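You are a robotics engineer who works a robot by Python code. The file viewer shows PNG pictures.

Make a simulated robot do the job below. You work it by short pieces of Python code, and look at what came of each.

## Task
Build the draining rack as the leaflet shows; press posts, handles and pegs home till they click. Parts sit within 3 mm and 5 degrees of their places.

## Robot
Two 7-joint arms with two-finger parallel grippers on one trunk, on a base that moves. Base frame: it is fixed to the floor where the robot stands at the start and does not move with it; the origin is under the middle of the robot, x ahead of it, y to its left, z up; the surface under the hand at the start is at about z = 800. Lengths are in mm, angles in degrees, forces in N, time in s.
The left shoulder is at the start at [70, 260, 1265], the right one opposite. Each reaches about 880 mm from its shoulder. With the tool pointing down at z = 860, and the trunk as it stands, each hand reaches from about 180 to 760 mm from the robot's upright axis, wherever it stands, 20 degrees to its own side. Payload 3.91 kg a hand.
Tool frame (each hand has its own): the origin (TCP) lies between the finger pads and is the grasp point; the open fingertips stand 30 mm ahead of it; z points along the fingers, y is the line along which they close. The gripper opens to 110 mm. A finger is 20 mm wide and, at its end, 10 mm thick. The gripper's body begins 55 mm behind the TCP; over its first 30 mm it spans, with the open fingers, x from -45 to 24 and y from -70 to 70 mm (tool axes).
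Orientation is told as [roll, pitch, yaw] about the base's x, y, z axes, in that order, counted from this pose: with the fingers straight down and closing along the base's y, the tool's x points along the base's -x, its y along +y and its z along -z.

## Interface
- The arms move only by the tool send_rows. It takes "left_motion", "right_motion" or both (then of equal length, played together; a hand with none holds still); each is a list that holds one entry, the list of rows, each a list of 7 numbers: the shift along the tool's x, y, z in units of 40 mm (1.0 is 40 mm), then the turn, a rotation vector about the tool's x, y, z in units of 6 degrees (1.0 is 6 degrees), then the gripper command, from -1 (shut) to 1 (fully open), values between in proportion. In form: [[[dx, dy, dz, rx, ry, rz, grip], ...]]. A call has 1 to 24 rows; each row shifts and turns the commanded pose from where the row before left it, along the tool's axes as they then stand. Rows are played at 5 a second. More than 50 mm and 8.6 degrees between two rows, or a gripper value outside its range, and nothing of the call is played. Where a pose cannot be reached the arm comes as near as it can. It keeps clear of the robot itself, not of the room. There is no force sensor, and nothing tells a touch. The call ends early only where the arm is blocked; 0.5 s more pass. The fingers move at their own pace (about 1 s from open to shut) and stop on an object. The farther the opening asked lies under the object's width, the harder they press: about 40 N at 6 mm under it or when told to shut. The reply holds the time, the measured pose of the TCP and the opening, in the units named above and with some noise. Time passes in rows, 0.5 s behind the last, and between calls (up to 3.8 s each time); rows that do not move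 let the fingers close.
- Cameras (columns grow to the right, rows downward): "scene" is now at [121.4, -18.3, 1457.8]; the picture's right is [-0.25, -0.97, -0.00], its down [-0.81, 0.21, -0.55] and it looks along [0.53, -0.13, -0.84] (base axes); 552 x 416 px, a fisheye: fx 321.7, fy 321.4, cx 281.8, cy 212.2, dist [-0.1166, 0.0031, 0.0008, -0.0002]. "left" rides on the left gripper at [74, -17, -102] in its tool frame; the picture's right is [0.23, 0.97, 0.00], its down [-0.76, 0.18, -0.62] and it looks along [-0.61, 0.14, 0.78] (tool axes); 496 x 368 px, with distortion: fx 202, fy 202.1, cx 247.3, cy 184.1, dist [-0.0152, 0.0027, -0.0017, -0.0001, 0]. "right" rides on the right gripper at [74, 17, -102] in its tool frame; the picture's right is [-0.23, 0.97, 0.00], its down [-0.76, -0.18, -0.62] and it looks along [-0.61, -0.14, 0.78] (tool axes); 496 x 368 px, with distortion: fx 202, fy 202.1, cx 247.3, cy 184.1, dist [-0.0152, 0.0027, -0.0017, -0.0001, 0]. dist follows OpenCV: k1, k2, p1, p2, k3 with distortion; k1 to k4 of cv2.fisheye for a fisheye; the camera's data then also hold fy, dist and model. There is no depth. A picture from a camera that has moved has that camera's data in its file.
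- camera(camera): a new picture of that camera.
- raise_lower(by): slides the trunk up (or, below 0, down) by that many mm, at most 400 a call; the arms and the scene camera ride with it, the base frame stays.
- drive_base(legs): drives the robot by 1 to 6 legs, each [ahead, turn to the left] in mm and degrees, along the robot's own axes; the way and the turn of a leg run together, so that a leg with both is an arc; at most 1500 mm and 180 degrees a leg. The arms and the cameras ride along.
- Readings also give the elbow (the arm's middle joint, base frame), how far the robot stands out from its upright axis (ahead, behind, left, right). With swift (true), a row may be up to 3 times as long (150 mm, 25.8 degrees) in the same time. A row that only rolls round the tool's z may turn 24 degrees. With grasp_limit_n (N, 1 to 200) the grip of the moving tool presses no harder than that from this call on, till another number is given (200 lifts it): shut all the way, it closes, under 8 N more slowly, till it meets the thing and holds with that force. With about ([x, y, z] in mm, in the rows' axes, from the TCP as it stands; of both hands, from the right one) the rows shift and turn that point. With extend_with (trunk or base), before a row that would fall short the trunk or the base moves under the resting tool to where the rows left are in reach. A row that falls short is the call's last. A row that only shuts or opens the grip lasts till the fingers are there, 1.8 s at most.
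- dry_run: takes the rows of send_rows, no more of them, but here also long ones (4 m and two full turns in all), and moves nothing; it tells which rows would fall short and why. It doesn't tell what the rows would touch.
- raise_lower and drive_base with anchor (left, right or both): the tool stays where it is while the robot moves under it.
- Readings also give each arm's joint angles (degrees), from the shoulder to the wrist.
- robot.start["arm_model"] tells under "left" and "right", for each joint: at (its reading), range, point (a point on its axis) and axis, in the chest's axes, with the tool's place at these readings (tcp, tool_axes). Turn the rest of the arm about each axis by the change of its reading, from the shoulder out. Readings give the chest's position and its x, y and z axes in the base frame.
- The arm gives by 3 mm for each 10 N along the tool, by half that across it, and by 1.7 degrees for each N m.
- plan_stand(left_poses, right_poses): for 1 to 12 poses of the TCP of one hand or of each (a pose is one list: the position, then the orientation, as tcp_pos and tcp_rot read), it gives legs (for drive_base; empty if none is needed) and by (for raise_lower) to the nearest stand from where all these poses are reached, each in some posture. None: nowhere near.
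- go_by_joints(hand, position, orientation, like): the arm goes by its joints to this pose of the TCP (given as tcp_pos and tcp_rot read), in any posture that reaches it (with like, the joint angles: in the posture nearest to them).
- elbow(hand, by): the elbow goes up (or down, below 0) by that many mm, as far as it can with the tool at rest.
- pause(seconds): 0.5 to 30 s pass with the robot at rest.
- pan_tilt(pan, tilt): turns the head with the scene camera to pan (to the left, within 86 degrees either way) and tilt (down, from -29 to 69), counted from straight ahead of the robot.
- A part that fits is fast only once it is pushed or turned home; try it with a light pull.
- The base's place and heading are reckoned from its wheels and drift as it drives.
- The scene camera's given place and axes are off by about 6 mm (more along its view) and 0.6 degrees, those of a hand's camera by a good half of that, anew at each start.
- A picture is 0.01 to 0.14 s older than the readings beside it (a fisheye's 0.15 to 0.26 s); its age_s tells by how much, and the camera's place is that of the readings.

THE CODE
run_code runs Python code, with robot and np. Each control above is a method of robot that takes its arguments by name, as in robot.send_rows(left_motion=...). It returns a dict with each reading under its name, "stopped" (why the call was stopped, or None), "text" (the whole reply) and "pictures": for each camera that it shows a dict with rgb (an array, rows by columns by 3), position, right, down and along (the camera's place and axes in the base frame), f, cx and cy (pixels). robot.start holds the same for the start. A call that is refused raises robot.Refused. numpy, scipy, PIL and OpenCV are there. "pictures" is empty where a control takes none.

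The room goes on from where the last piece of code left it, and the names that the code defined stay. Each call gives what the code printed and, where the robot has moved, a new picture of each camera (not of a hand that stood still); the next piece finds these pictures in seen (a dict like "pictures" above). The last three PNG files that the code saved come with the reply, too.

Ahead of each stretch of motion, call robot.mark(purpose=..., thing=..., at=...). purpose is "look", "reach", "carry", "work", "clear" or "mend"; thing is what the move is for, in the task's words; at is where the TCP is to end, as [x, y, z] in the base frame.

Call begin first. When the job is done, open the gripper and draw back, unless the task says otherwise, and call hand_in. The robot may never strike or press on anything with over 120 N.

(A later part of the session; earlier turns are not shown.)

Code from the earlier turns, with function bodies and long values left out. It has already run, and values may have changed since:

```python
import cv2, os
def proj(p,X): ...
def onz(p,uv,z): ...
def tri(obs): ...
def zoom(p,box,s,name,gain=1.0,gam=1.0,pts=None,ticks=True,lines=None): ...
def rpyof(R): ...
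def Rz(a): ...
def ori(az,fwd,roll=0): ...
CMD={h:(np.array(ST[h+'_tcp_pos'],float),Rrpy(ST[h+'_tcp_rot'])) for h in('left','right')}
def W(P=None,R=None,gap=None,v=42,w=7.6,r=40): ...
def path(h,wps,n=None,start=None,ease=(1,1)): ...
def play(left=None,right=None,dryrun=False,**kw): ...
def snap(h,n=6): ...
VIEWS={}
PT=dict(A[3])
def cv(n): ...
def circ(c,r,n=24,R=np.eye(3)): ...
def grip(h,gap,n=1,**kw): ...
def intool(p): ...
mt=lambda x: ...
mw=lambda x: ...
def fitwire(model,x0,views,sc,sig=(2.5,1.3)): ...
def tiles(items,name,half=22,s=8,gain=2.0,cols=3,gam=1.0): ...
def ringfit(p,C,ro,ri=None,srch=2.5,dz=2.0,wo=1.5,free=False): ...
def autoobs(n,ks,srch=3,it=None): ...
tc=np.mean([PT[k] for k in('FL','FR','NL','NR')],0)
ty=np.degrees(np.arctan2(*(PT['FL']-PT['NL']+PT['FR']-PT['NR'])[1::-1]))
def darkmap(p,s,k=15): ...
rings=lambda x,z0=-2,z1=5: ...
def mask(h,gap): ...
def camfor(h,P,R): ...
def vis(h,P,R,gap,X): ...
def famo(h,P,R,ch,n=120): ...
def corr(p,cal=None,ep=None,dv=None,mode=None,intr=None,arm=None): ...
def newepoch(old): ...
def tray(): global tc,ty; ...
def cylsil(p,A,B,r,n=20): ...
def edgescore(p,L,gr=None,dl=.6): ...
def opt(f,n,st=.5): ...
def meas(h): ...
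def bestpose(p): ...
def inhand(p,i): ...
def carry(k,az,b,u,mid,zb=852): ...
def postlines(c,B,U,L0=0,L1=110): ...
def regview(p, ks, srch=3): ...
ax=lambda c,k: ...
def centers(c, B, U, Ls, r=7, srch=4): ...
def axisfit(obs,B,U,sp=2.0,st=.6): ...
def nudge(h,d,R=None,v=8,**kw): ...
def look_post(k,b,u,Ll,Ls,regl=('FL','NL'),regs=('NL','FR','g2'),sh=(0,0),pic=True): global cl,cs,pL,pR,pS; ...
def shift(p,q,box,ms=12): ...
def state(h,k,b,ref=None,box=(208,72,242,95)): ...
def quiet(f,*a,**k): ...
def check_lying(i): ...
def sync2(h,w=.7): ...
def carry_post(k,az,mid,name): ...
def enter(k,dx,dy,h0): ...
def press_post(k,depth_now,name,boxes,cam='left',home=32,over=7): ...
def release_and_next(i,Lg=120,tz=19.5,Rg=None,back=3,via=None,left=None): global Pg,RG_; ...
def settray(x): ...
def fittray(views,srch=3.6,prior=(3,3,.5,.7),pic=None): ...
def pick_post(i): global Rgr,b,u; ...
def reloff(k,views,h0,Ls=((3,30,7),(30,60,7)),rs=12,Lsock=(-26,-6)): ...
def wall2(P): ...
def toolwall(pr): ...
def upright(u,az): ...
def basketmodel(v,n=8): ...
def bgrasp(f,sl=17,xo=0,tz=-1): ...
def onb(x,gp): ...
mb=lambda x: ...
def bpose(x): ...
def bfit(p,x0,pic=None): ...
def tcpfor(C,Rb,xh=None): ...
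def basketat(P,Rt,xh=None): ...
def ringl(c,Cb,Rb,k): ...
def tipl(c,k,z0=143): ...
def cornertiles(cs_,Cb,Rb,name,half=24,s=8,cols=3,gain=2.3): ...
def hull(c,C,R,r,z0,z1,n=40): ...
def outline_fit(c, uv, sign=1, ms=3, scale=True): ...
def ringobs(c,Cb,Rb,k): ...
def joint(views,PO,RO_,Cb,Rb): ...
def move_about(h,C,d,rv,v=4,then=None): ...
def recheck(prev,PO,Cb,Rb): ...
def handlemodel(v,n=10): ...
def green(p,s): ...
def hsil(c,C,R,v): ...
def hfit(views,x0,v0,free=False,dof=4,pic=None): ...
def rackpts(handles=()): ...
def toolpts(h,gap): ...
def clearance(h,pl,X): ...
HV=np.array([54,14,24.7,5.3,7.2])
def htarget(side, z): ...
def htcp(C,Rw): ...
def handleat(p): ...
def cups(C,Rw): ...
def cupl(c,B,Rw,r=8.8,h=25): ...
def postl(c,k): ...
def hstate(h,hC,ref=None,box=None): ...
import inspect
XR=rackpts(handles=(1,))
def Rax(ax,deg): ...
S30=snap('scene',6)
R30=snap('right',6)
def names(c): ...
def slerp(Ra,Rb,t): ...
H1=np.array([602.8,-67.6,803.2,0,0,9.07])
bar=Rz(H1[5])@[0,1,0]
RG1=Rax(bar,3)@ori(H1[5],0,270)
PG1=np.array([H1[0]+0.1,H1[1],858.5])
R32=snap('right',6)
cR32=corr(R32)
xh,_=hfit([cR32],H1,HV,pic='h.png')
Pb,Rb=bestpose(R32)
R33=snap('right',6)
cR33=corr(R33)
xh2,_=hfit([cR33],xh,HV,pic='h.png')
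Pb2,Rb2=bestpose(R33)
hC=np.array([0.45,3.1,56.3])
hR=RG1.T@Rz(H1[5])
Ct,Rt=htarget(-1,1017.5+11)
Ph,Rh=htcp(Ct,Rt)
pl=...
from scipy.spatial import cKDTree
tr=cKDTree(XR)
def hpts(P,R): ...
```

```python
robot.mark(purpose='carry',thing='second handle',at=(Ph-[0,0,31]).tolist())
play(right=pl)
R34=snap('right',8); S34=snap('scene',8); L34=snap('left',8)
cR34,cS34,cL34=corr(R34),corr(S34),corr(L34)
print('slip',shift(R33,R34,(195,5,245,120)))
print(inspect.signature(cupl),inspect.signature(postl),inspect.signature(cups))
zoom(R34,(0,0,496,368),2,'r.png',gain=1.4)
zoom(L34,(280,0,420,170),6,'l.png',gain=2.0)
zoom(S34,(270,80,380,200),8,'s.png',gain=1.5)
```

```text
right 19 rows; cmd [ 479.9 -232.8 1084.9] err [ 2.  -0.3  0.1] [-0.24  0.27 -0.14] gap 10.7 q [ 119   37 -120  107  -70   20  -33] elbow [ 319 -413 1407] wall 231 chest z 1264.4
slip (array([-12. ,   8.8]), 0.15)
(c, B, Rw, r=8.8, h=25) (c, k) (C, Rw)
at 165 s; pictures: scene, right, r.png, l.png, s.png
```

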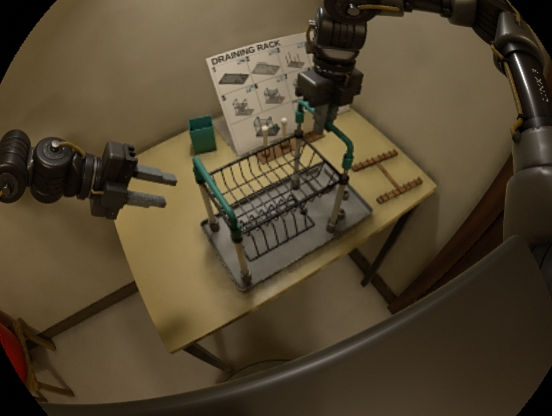

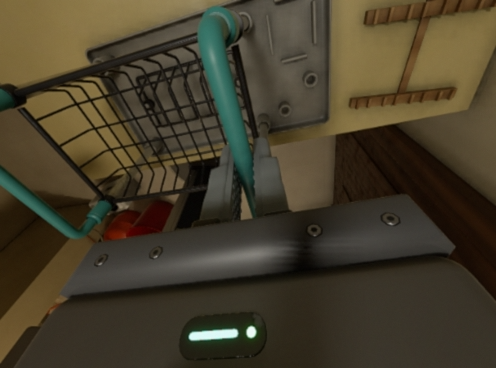

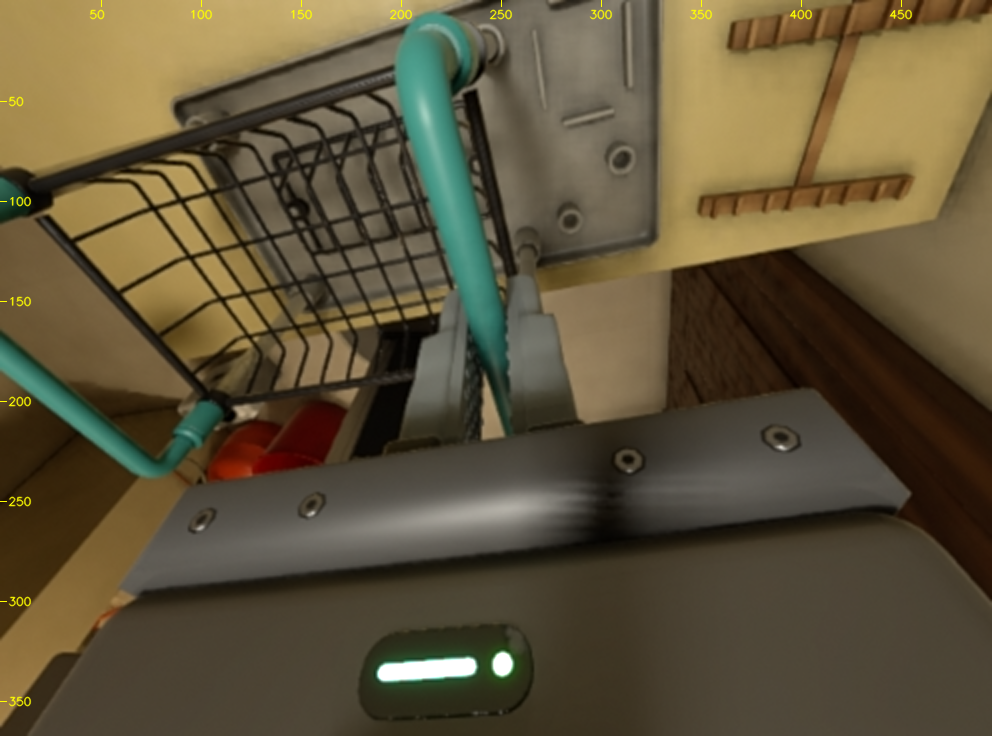

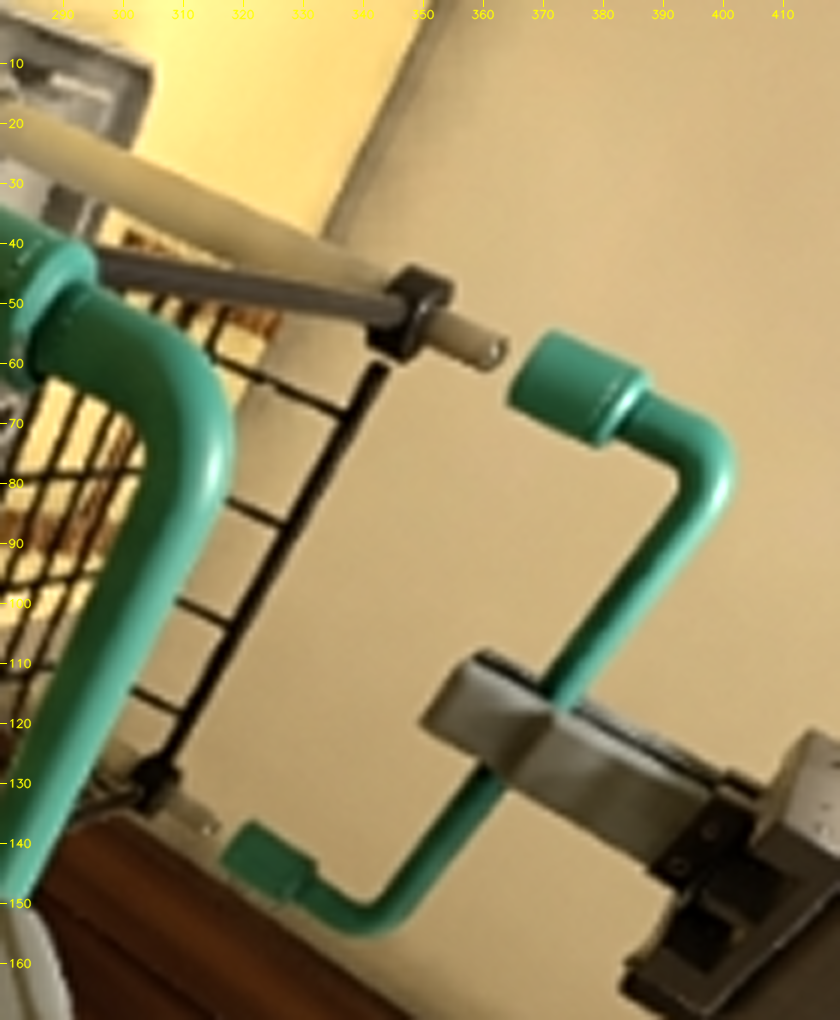

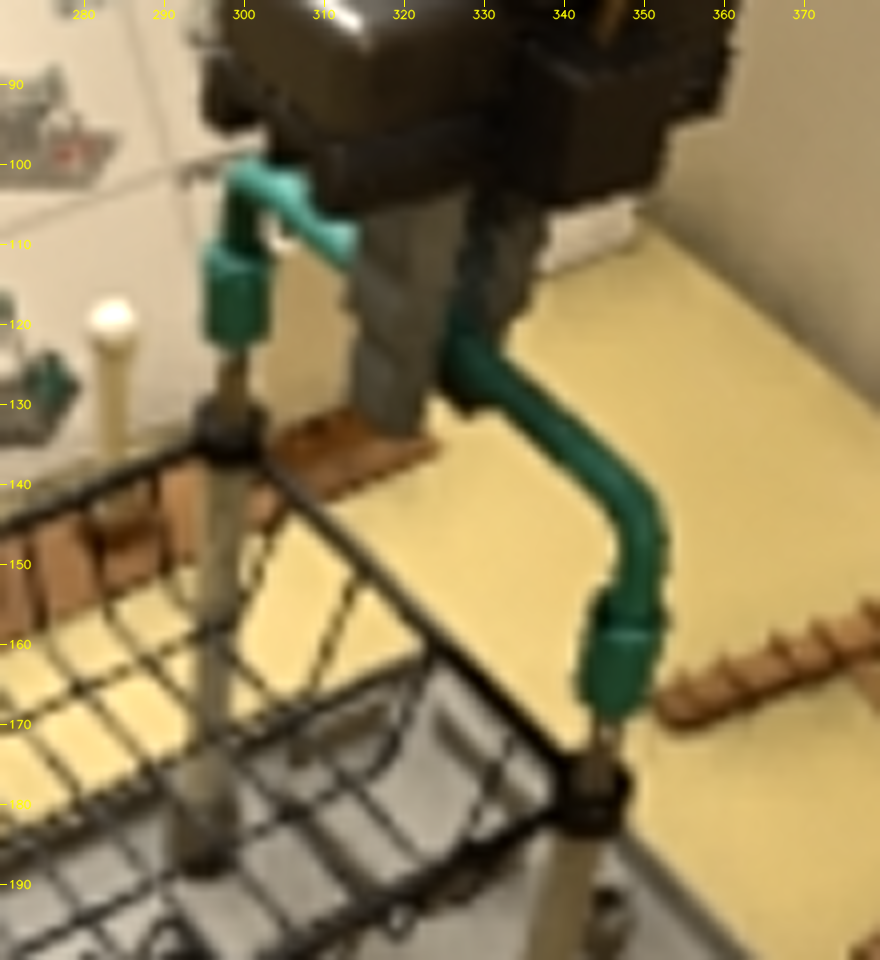

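```python
def edgefit(c,A,B,r,srch=2.5,n=14):
    """lateral offset (mm, along image-normal) of a cylinder A-B of radius r; returns offset, radius, direction"""
    A=np.array(A,float);B=np.array(B,float)
    ax=(B-A)/np.linalg.norm(B-A); v=(A+B)/2-c['position']; nrm=np.cross(ax,v); nrm/=np.linalg.norm(nrm)
    s=np.arange(-r-srch-4,r+srch+4,0.1); t=np.linspace(0,1,n)
    X=A[None,None]+t[:,None,None]*(B-A)+s[None,:,None]*nrm
    uv=proj(c,X.reshape(-1,3)).reshape(n,len(s),2).astype(np.float32)
    im=c['rgb'].astype(np.float32)
    I=cv2.remap(im,uv[...,0],uv[...,1],cv2.INTER_CUBIC).mean(0)
    from scipy.ndimage import gaussian_filter1d as gf
    d=np.linalg.norm(gf(I,4,axis=0,order=1),axis=1)
    o=[]
    for sg in (-1,1):
        m=np.abs(s-sg*r)<=srch; i=np.argmax(d*m); o.append(s[i])
    return (o[0]+o[1])/2,(o[1]-o[0])/2,nrm
Pb,Rb=bestpose(R34); Cw=Pb+Rb@hC; Rw=Rb@hR
print('by arm',Cw-Ct,[ (Cw+Rw@[0,s*75,0]-PT[k]-[0,0,178]).round(1) for s,k in ((1,'FR'),(-1,'NR'))])
for k in ('FR','NR'):
    T0=PT[k]+[0,0,178]
    for nm,c in (('L',cL34),('S',cS34)):
        a=edgefit(c,T0+[0,0,-17],T0+[0,0,-4],4.5)
        a2=edgefit(c,T0+[0,0,-33],T0+[0,0,-27],10.3)
        a3=edgefit(c,T0+[0,0,-100],T0+[0,0,-55],7.5)
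        b_=edgefit(c,T0+[0,0,13],T0+[0,0,30],8.8)
        print(k,nm,'tip %.1f r%.1f | ring %.1f r%.1f | post %.1f r%.1f | cup %.1f r%.1f'%(a[0],a[1],a2[0],a2[1],a3[0],a3[1],b_[0],b_[1]),'dir',a[2].round(2))
xh3,_=hfit([cL34,cS34],np.r_[Cw,0,0,ty-90],HV,dof=6,pic='h.png')
ls=[]
for k in ('FR','NR'):
    ls+= [proj(cR34,circ(PT[k]+[0,0,z],r,40)) for z,r in ((0,12),(153.6,10.3),(143,10.3))]
ls+=[proj(cR34,circ(Cw+Rw@[0,75,z],8.8,40)) for z in (0,25)]
zoom(R34,(185,0,275,70),11,'r.png',gain=1.5,lines=ls)
zoom(R34,(185,0,275,70),11,'r2.png',gain=1.5)
```

```text
by arm [ 1.31 -0.58 -0.11] [array([ 1.3, -0.7, 10.4]), array([ 1.3, -0.5, 11.2])]
FR L tip -1.8 r4.3 | ring -1.8 r10.1 | post -1.8 r6.8 | cup -1.1 r9.2 dir [ 1.    0.09 -0.  ]
FR S tip -0.4 r4.0 | ring 0.3 r9.2 | post -0.4 r5.4 | cup -0.1 r8.6 dir [ 0.48  0.88 -0.  ]
NR L tip -1.9 r4.3 | ring -1.7 r10.6 | post -2.4 r7.5 | cup -1.1 r8.8 dir [ 0.97 -0.26  0.  ]
NR S tip -1.6 r4.1 | ring -0.3 r10.0 | post -1.4 r7.2 | cup 0.1 r9.1 dir [ 0.66  0.75 -0.  ]
handle [ 479.53 -231.82 1028.36    0.07    0.64  -81.35] [54.  14.  24.7  5.3  7.2] rms 0.194
at 165 s; pictures: h.png, r.png, r2.png
```

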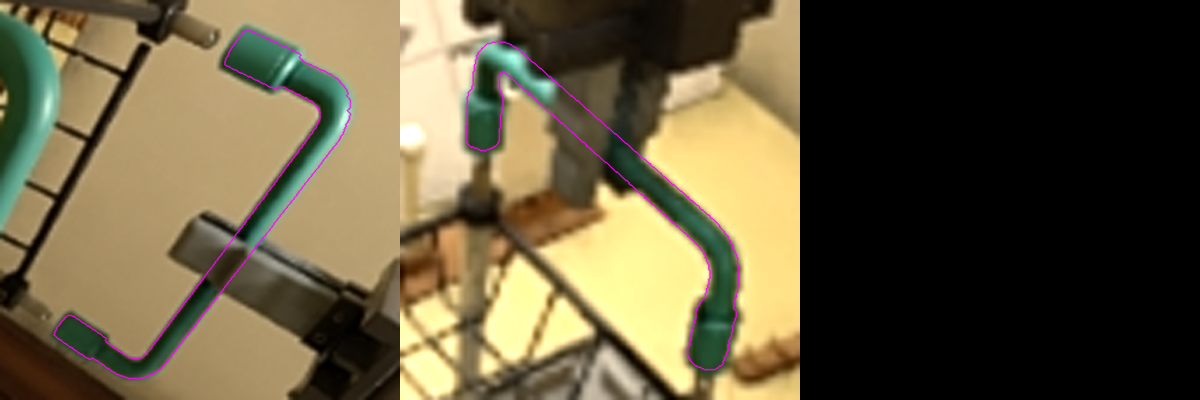

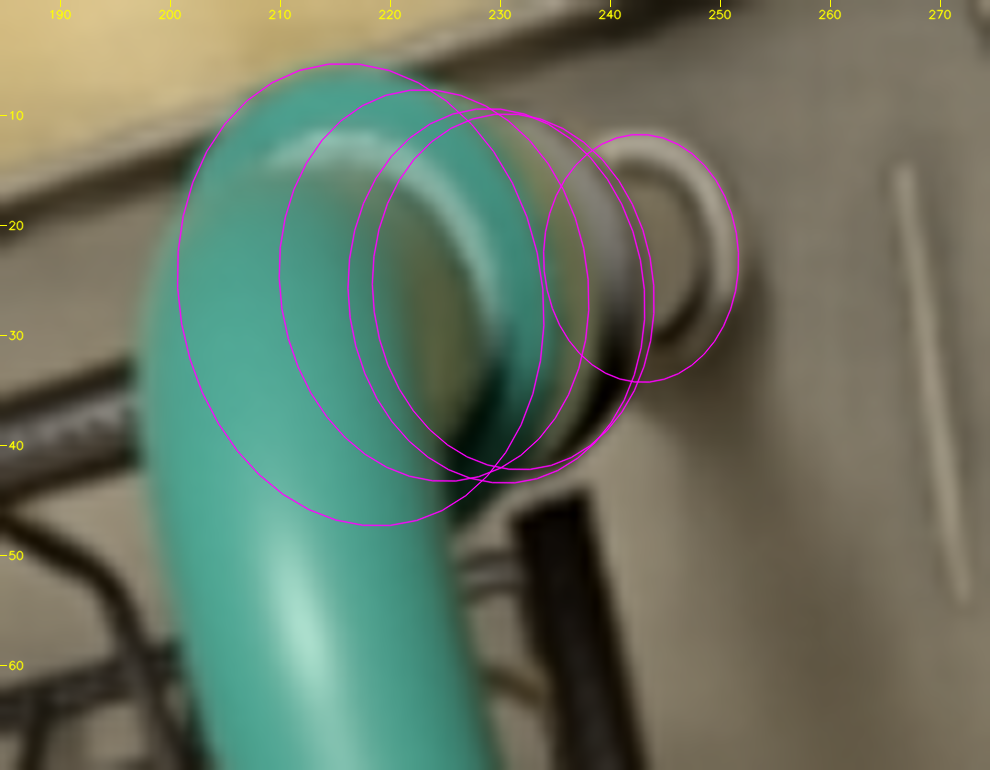

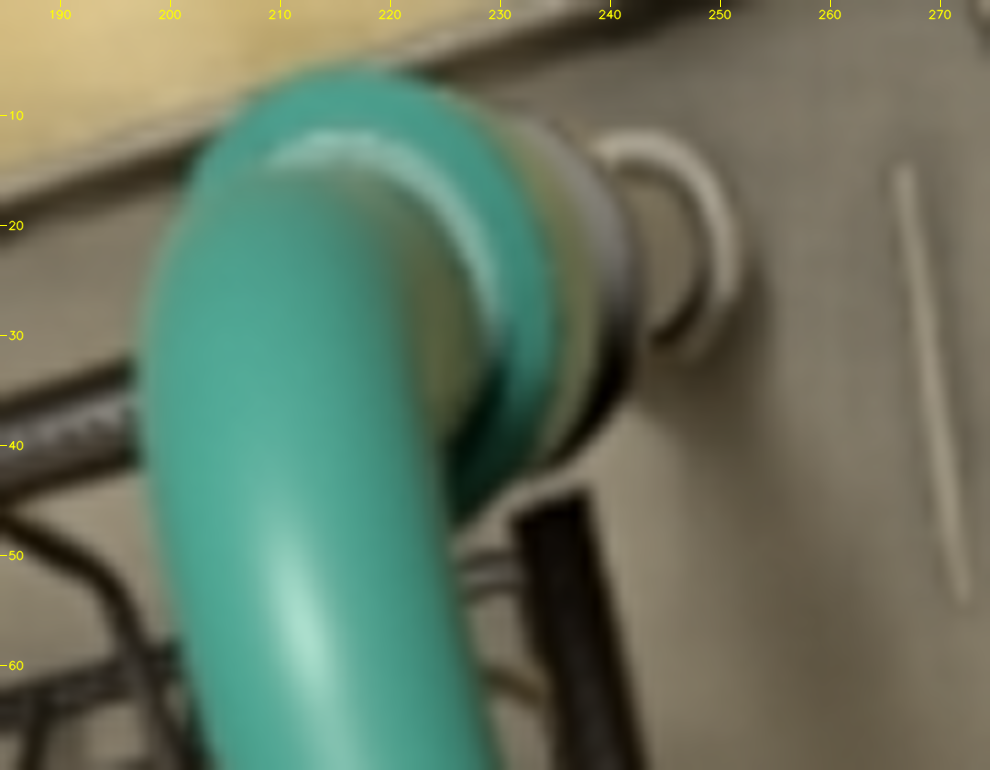

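```python
robot.mark(purpose='carry',thing='second handle',at=(Ph-[1,0,16]).tolist())
Pc,Rc=CMD['right']; Rn=Rz(0.35)@Rc
play(right=path('right',[W(Pc+[-1.0,0,-6],Rn,v=6,r=2),W(Pc+[-1.0,0,-16],Rn,v=5)]))
R35=hstate('right',hC,R34,(198,40,240,130))
L35=snap('left',6)
zoom(L35,(280,20,420,170),6,'l.png',gain=2.0)
```

```text
right 5 rows; cmd [ 478.9 -232.8 1068.9] err [0.7 0.4 1.4] [-0.03  0.2   0.01] gap 10.7 q [ 118   37 -120  108  -69   19  -33] elbow [ 322 -411 1399] wall 233 chest z 1264.4
on tips 4.2 cmd 5.1 give tcp 1.4 best 0.9 fk 1.6 rot [-0.02  0.3   0.1 ] gap 10.7 slip px (array([-0.78,  0.83]), 0.86)
at 166 s; pictures: scene, right, l.png
```

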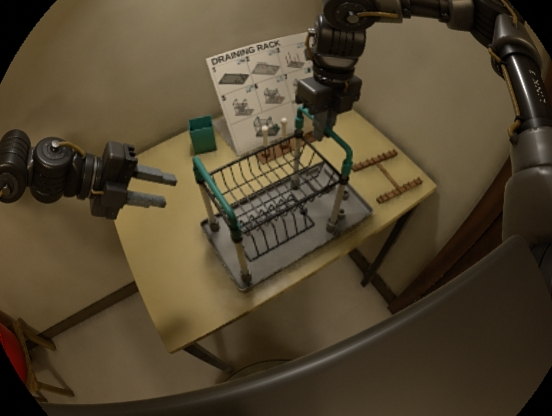

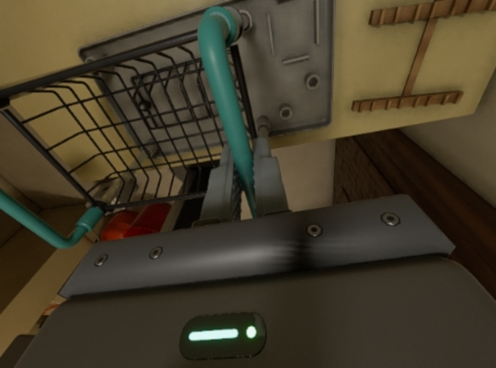

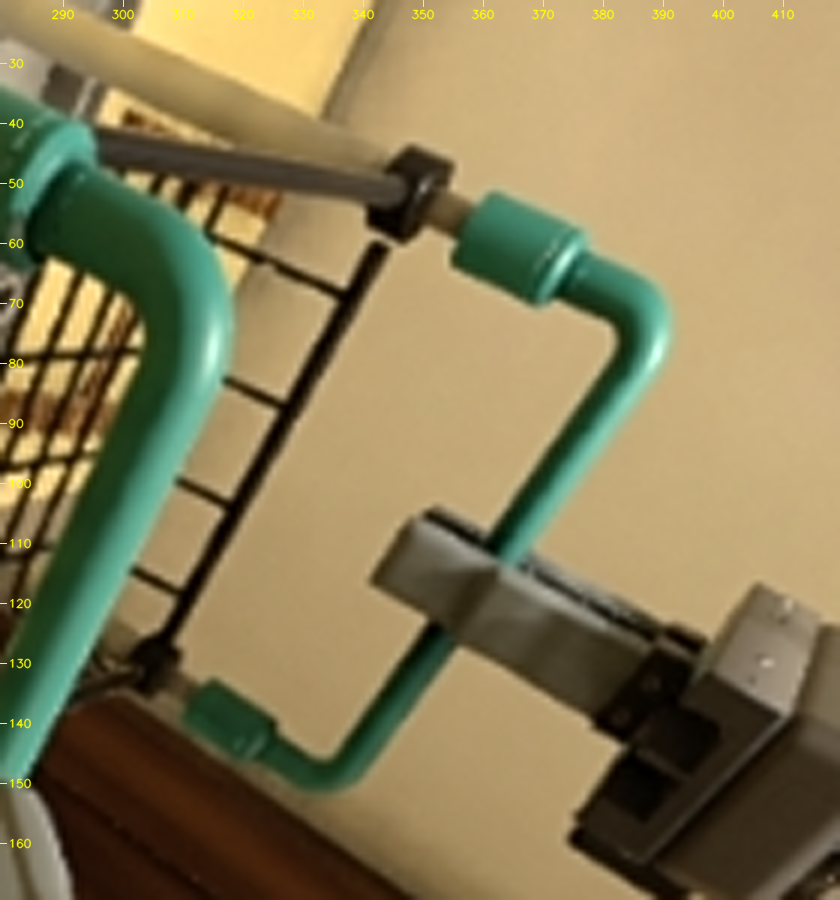

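```python
robot.mark(purpose='work',thing='second handle',at=(CMD['right'][0]-[0,0,15]).tolist())
nudge('right',[0,0,-20],v=5)
R36=hstate('right',hC,R35,(198,40,240,130))
L36=snap('left',6)
zoom(L36,(280,20,420,170),6,'l.png',gain=2.0)
```

```text
right 6 rows; cmd [ 478.9 -232.8 1048.9] err [1.7 0.7 6.4] [-0.31  0.05 -0.09] gap 10.7 q [ 116   37 -121  107  -68   17  -33] elbow [ 324 -410 1387] wall 234 chest z 1263.7
Traceback (most recent call last):
  File "code116", line 3, in <module>
    R36=hstate('right',hC,R35,(198,40,240,130))
  File "code95", line 5, in hstate
    if ref is not None: s+=f" slip px {shift(ref,p,box)}"
                                       ~~~~~^^^^^^^^^^^
  File "code60", line 3, in shift
    x0,y0,x1,y1=box;a=p['rgbf'].mean(2).astype(np.float32);bb=q['rgbf'].mean(2).astype(np.float32)
                      ~^^^^^^^^
TypeError: tuple indices must be integers or slices, not str
at 168 s; pictures: scene, right
```

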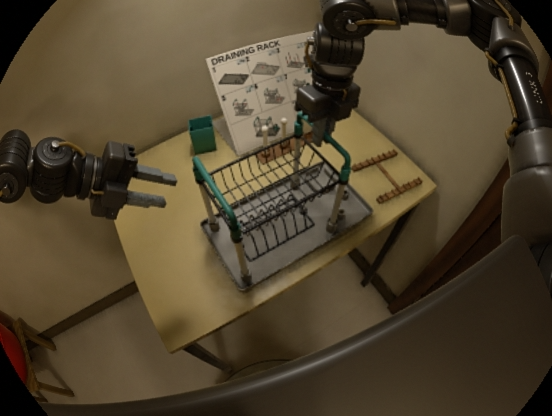

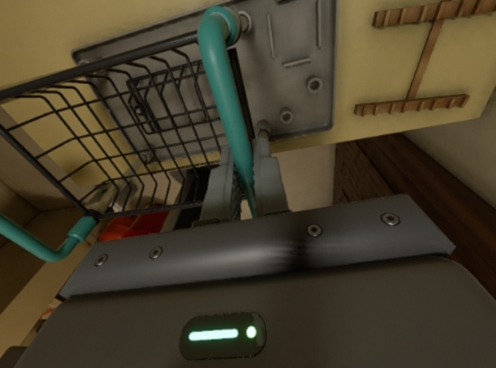

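```python
print([type(a) for a in R35])
R35=[a for a in R35 if isinstance(a,dict)][0]
o=hstate('right',hC,R35,(198,40,240,130)); R36=[a for a in o if isinstance(a,dict)][0]
L36=snap('left',6)
zoom(L36,(280,20,420,170),6,'l.png',gain=2.0)
```

```text
[<class 'dict'>, <class 'numpy.float64'>]
on tips 19.6 cmd 25.1 give tcp 6.4 best 5.4 fk 6.2 rot [-0.18  0.04  0.05] gap 10.7 slip px (array([-1.67,  3.69]), 0.85)
at 168 s; pictures: l.png
```

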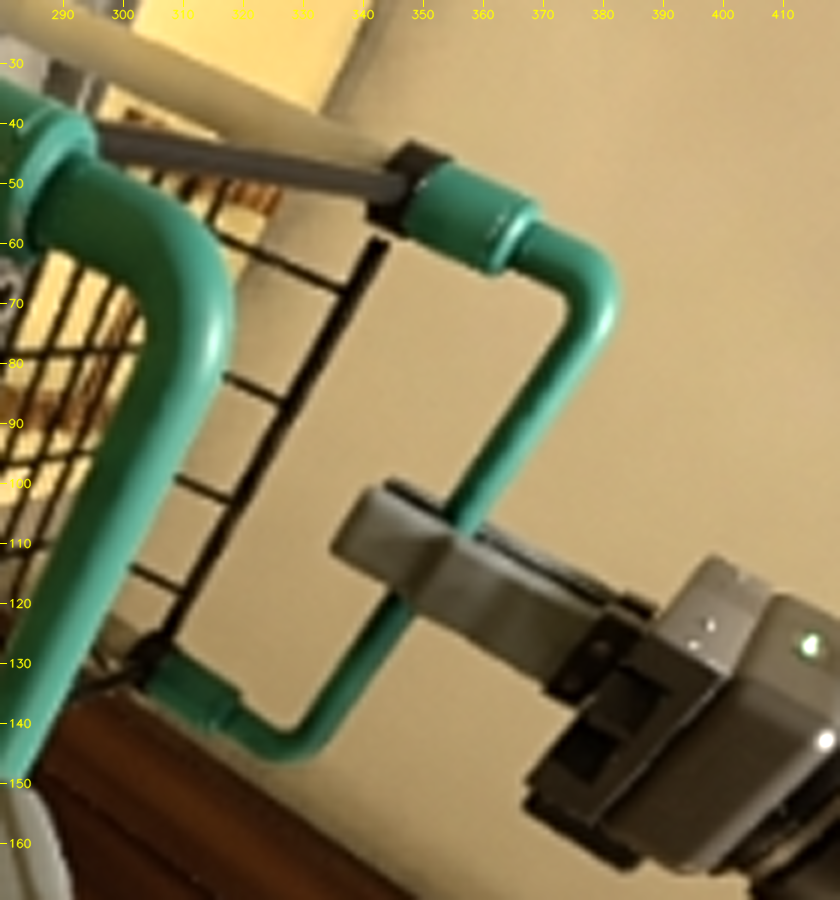

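```python
nudge('right',[0,0,-7.5],v=4)
o=hstate('right',hC); R37=o[0]
L37=snap('left',6)
print('far cup px',shift(L36,L37,(352,44,385,75)),'near cup px',shift(L36,L37,(306,126,336,150)))
zoom(L37,(280,20,420,170),6,'l.png',gain=2.0)
```

```text
right 4 rows; cmd [ 478.9 -232.8 1041.4] err [ 1.8  0.8 13.8] [-0.18 -0.13 -0.09] gap 10.7 q [ 115   37 -121  107  -68   17  -34] elbow [ 326 -412 1386] wall 232 chest z 1264.2
on tips 19.7 cmd 32.6 give tcp 13.8 best 12.9 fk 14.0 rot [-0.08 -0.11  0.05] gap 10.7
far cup px (array([ 0.21, -1.19]), 0.99) near cup px (array([ 0.12, -0.8 ]), 0.99)
at 169 s; pictures: scene, l.png
```

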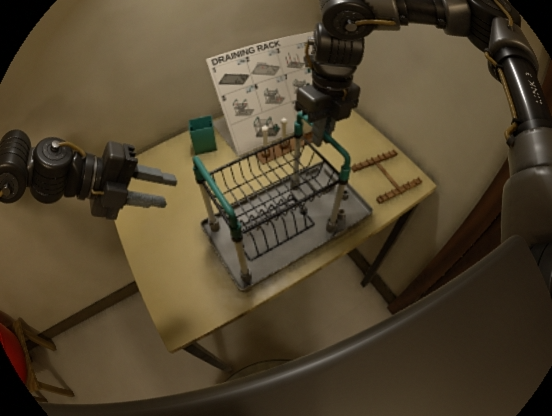

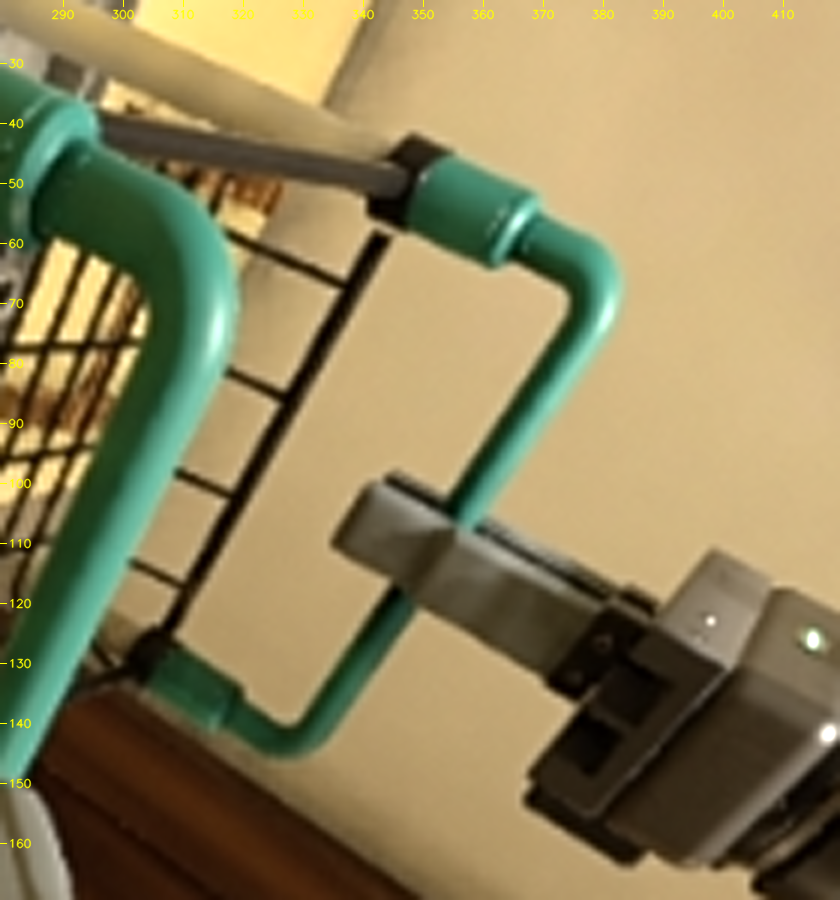

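```python
robot.mark(purpose='work',thing='second handle',at=(CMD['right'][0]+[0,0,17]).tolist())
nudge('right',[0,0,17],v=5)
o=hstate('right',hC); R38=o[0]
L38=snap('left',6)
print('far cup px',shift(L37,L38,(352,44,385,75)),'far ring/rim',shift(L37,L38,(318,38,346,70)),'near cup px',shift(L37,L38,(306,126,336,150)),'near rim',shift(L37,L38,(296,100,318,128)),'table edge',shift(L37,L38,(322,0,360,32)), 'left cup',shift(L37,L38,(250,25,300,65)))
zoom(L38,(280,20,420,170),6,'l.png',gain=2.0)
```

```text
right 5 rows; cmd [ 478.9 -232.8 1058.4] err [1.7 1.9 2.2] [-0.43  0.13  0.11] gap 10.7 q [ 117   37 -121  108  -68   18  -33] elbow [ 324 -410 1398] wall 234 chest z 1264.1
on tips 14.4 cmd 15.6 give tcp 2.2 best 1.2 fk 2.1 rot [-0.36  0.17  0.21] gap 10.7
far cup px (array([1.57, 2.92]), 0.98) far ring/rim (array([1.61, 2.78]), 0.9) near cup px (array([1.31, 2.26]), 0.98) near rim (array([1.31, 2.47]), 0.92) table edge (array([-0.11,  0.75]), 1.0) left cup (array([0.14, 3.64]), 0.87)
at 170 s; pictures: scene, right, l.png
```

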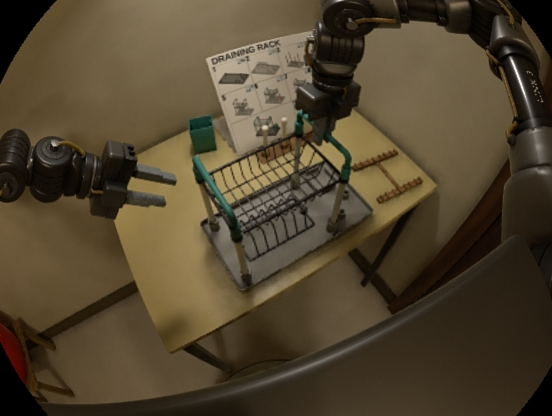

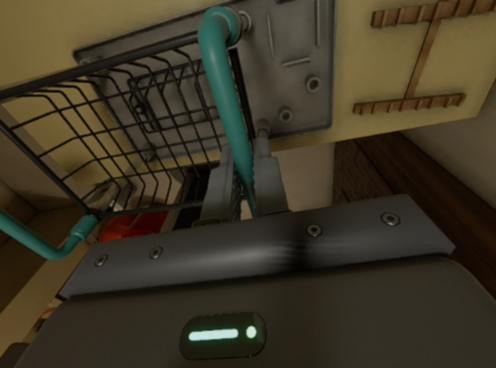

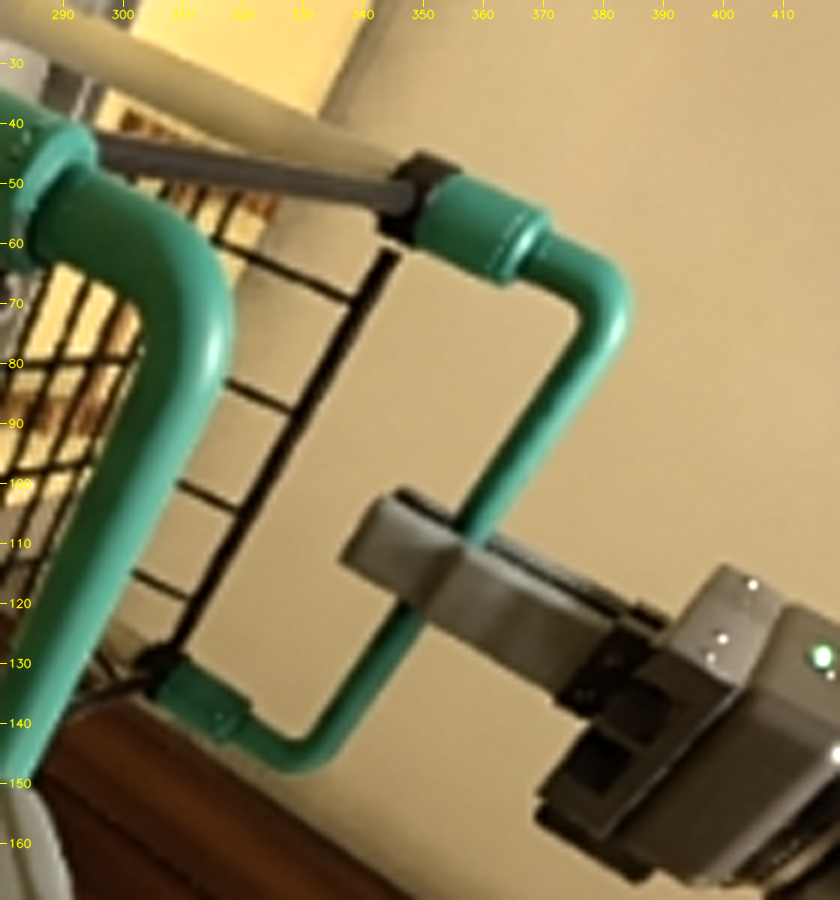

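```python
cR35=corr(R35)
ls=[proj(cR35,circ(PT[k],r,40)) for k in ('g1','g2') for r in (5.9,10.5)]
zoom(R35,(250,0,345,130),8,'r.png',gain=1.6,lines=ls)
zoom(R34,(250,0,345,130),8,'r2.png',gain=1.6)
print(list(VIEWS.keys()))
c=cv('R16'); G0=np.array([545,-300,806.]); u_=proj(c,G0[None])[0]; print(u_)
zoom(c,(int(u_[0])-70,max(0,int(u_[1])-60),int(u_[0])+70,int(u_[1])+60),7,'r3.png',gain=1.6)
```

```text
['S0', 'L0', 'R0', 'S3', 'R3', 'S4', 'L4', 'R4', 'S6', 'L6', 'L9', 'L10', 'L12', 'L7', 'L14', 'S15', 'R15', 'L15', 'R16', 'L16']
[130.87 101.38]
at 170 s; pictures: r.png, r2.png, r3.png
```

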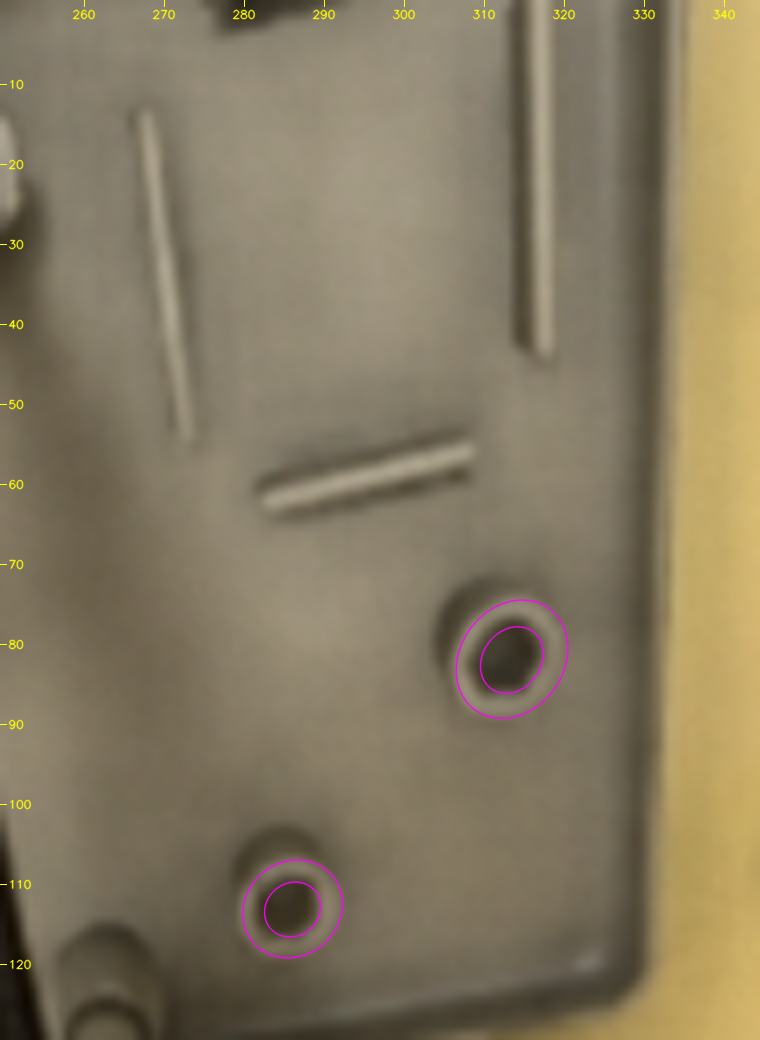

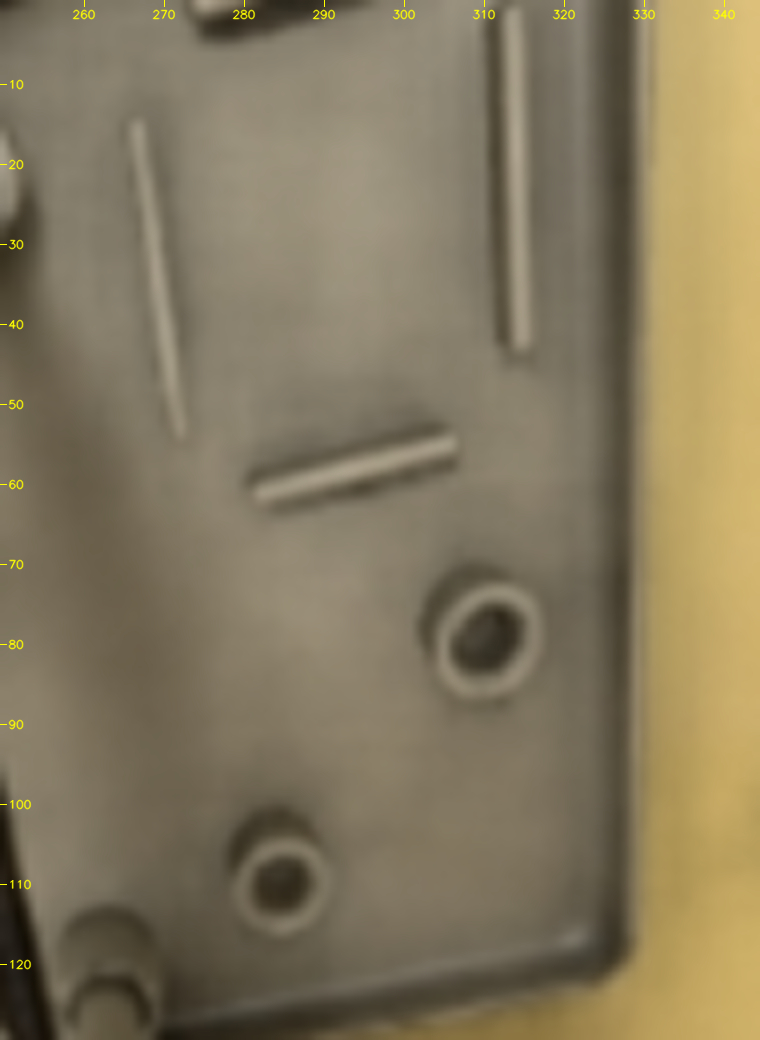

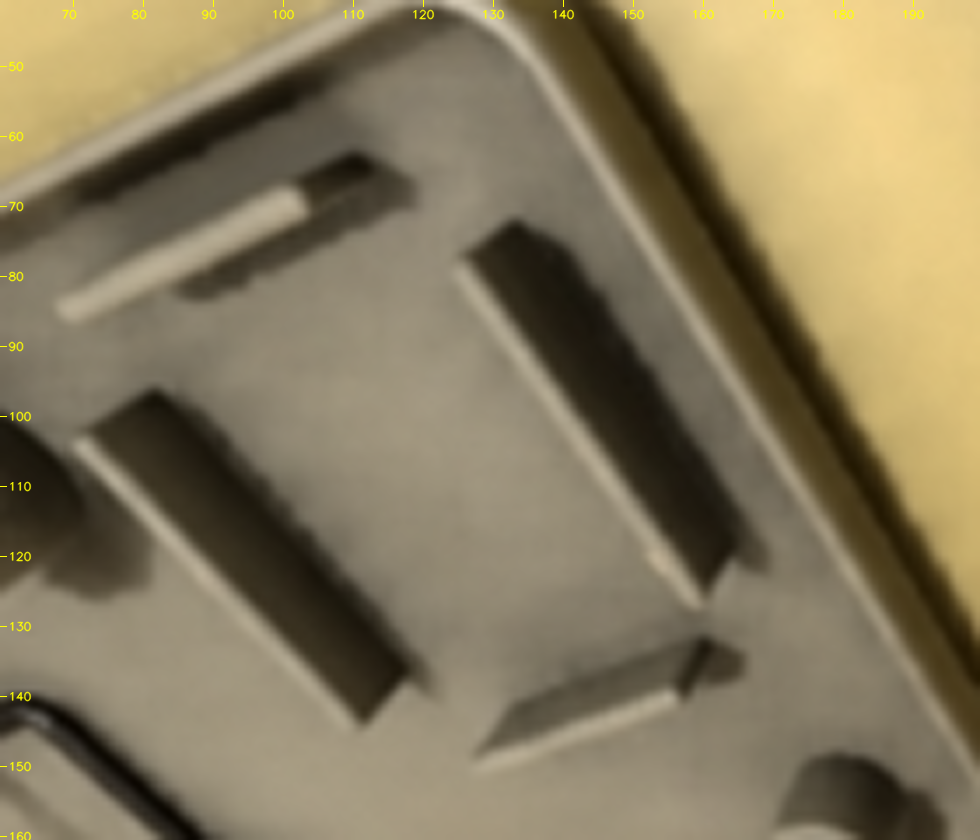

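```python
c16=cv('R16')
obs={'Lf':((70.8,103.9),(266.6,14.7)),'Ln':((111,144.3),(272,53.7)),'Rf':((125.3,78.2),(313.6,1)),'Rn':((159.3,126.8),(314.7,42.7)),'Nl':((128.3,149.4),(281.5,61)),'Nr':((155.7,139.8),(306,55))}
def totray(X): return (np.array(X)-tc)@Rz(ty)+[0,0,tc[2]]
for k,(a,b_) in obs.items():
    X=tri([(c16,a),(cR34,b_)])
    X0=X[0] if isinstance(X,tuple) else X
    print(k,totray(X0).round(1), X[1:] if isinstance(X,tuple) else '', '| z816',totray(onz(cR34,b_,816)).round(1),totray(onz(c16,a,816)).round(1))
for a in ((69,85),(101.5,69.3)): print('far',totray(onz(c16,a,816)).round(1))
for a in ((81.7,96.3),(117.3,137.3),(133,72.3),(164,119.5),(132.7,141.3),(159.5,131.7),(113.5,65.5)): print('foot',totray(onz(c16,a,804.5)).round(1))
print('g2 in R16',proj(c16,PT['g2'][None]))
zoom(R30,(335,10,496,240),5,'r.png',gain=1.2)
zoom(S30,(180,100,330,170),7,'s.png',gain=1.3)
```

```text
Lf [  75.4 -148.3  823.7] ([[-1.2, -1.1], [0.2, 1.0]],) | z816 [[  76.6 -148.5  816. ]] [[  73.7 -141.2  816. ]]
Ln [  28.  -148.7  822.6] ([[-1.2, -1.1], [0.4, 1.1]],) | z816 [[  28.7 -148.6  816. ]] [[  24.3 -142.7  816. ]]
Rf [  75.1 -211.5  822.6] ([[-1.1, -1.3], [0.1, 1.1]],) | z816 [[  76.3 -212.7  816. ]] [[  73.5 -207.7  816. ]]
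Rn [  27.6 -211.7  824.2] ([[-1.4, -1.5], [0.4, 1.4]],) | z816 [[  28.4 -212.8  816. ]] [[  23. -207.  816.]]
Nl [  15.6 -161.5  822.4] ([[-0.8, -0.8], [0.3, 0.8]],) | z816 [[  15.7 -161.6  816. ]] [[  12.  -156.1  816. ]]
Nr [  15.4 -198.5  823.5] ([[-0.8, -0.9], [0.3, 0.8]],) | z816 [[  15.4 -199.4  816. ]] [[  11.3 -193.6  816. ]]
far [[  87.  -155.2  816. ]]
far [[  86.5 -193.4  816. ]]
foot [[  74.6 -147.6  804.5]]
foot [[  25.3 -146.2  804.5]]
foot [[  74.2 -211.3  804.5]]
foot [[  24.7 -210.2  804.5]]
foot [[  14.7 -159.2  804.5]]
foot [[  14.1 -196.6  804.5]]
foot [[  85.  -198.5  804.5]]
g2 in R16 [[176.81 164.13]]
at 170 s; pictures: r.png, s.png
```

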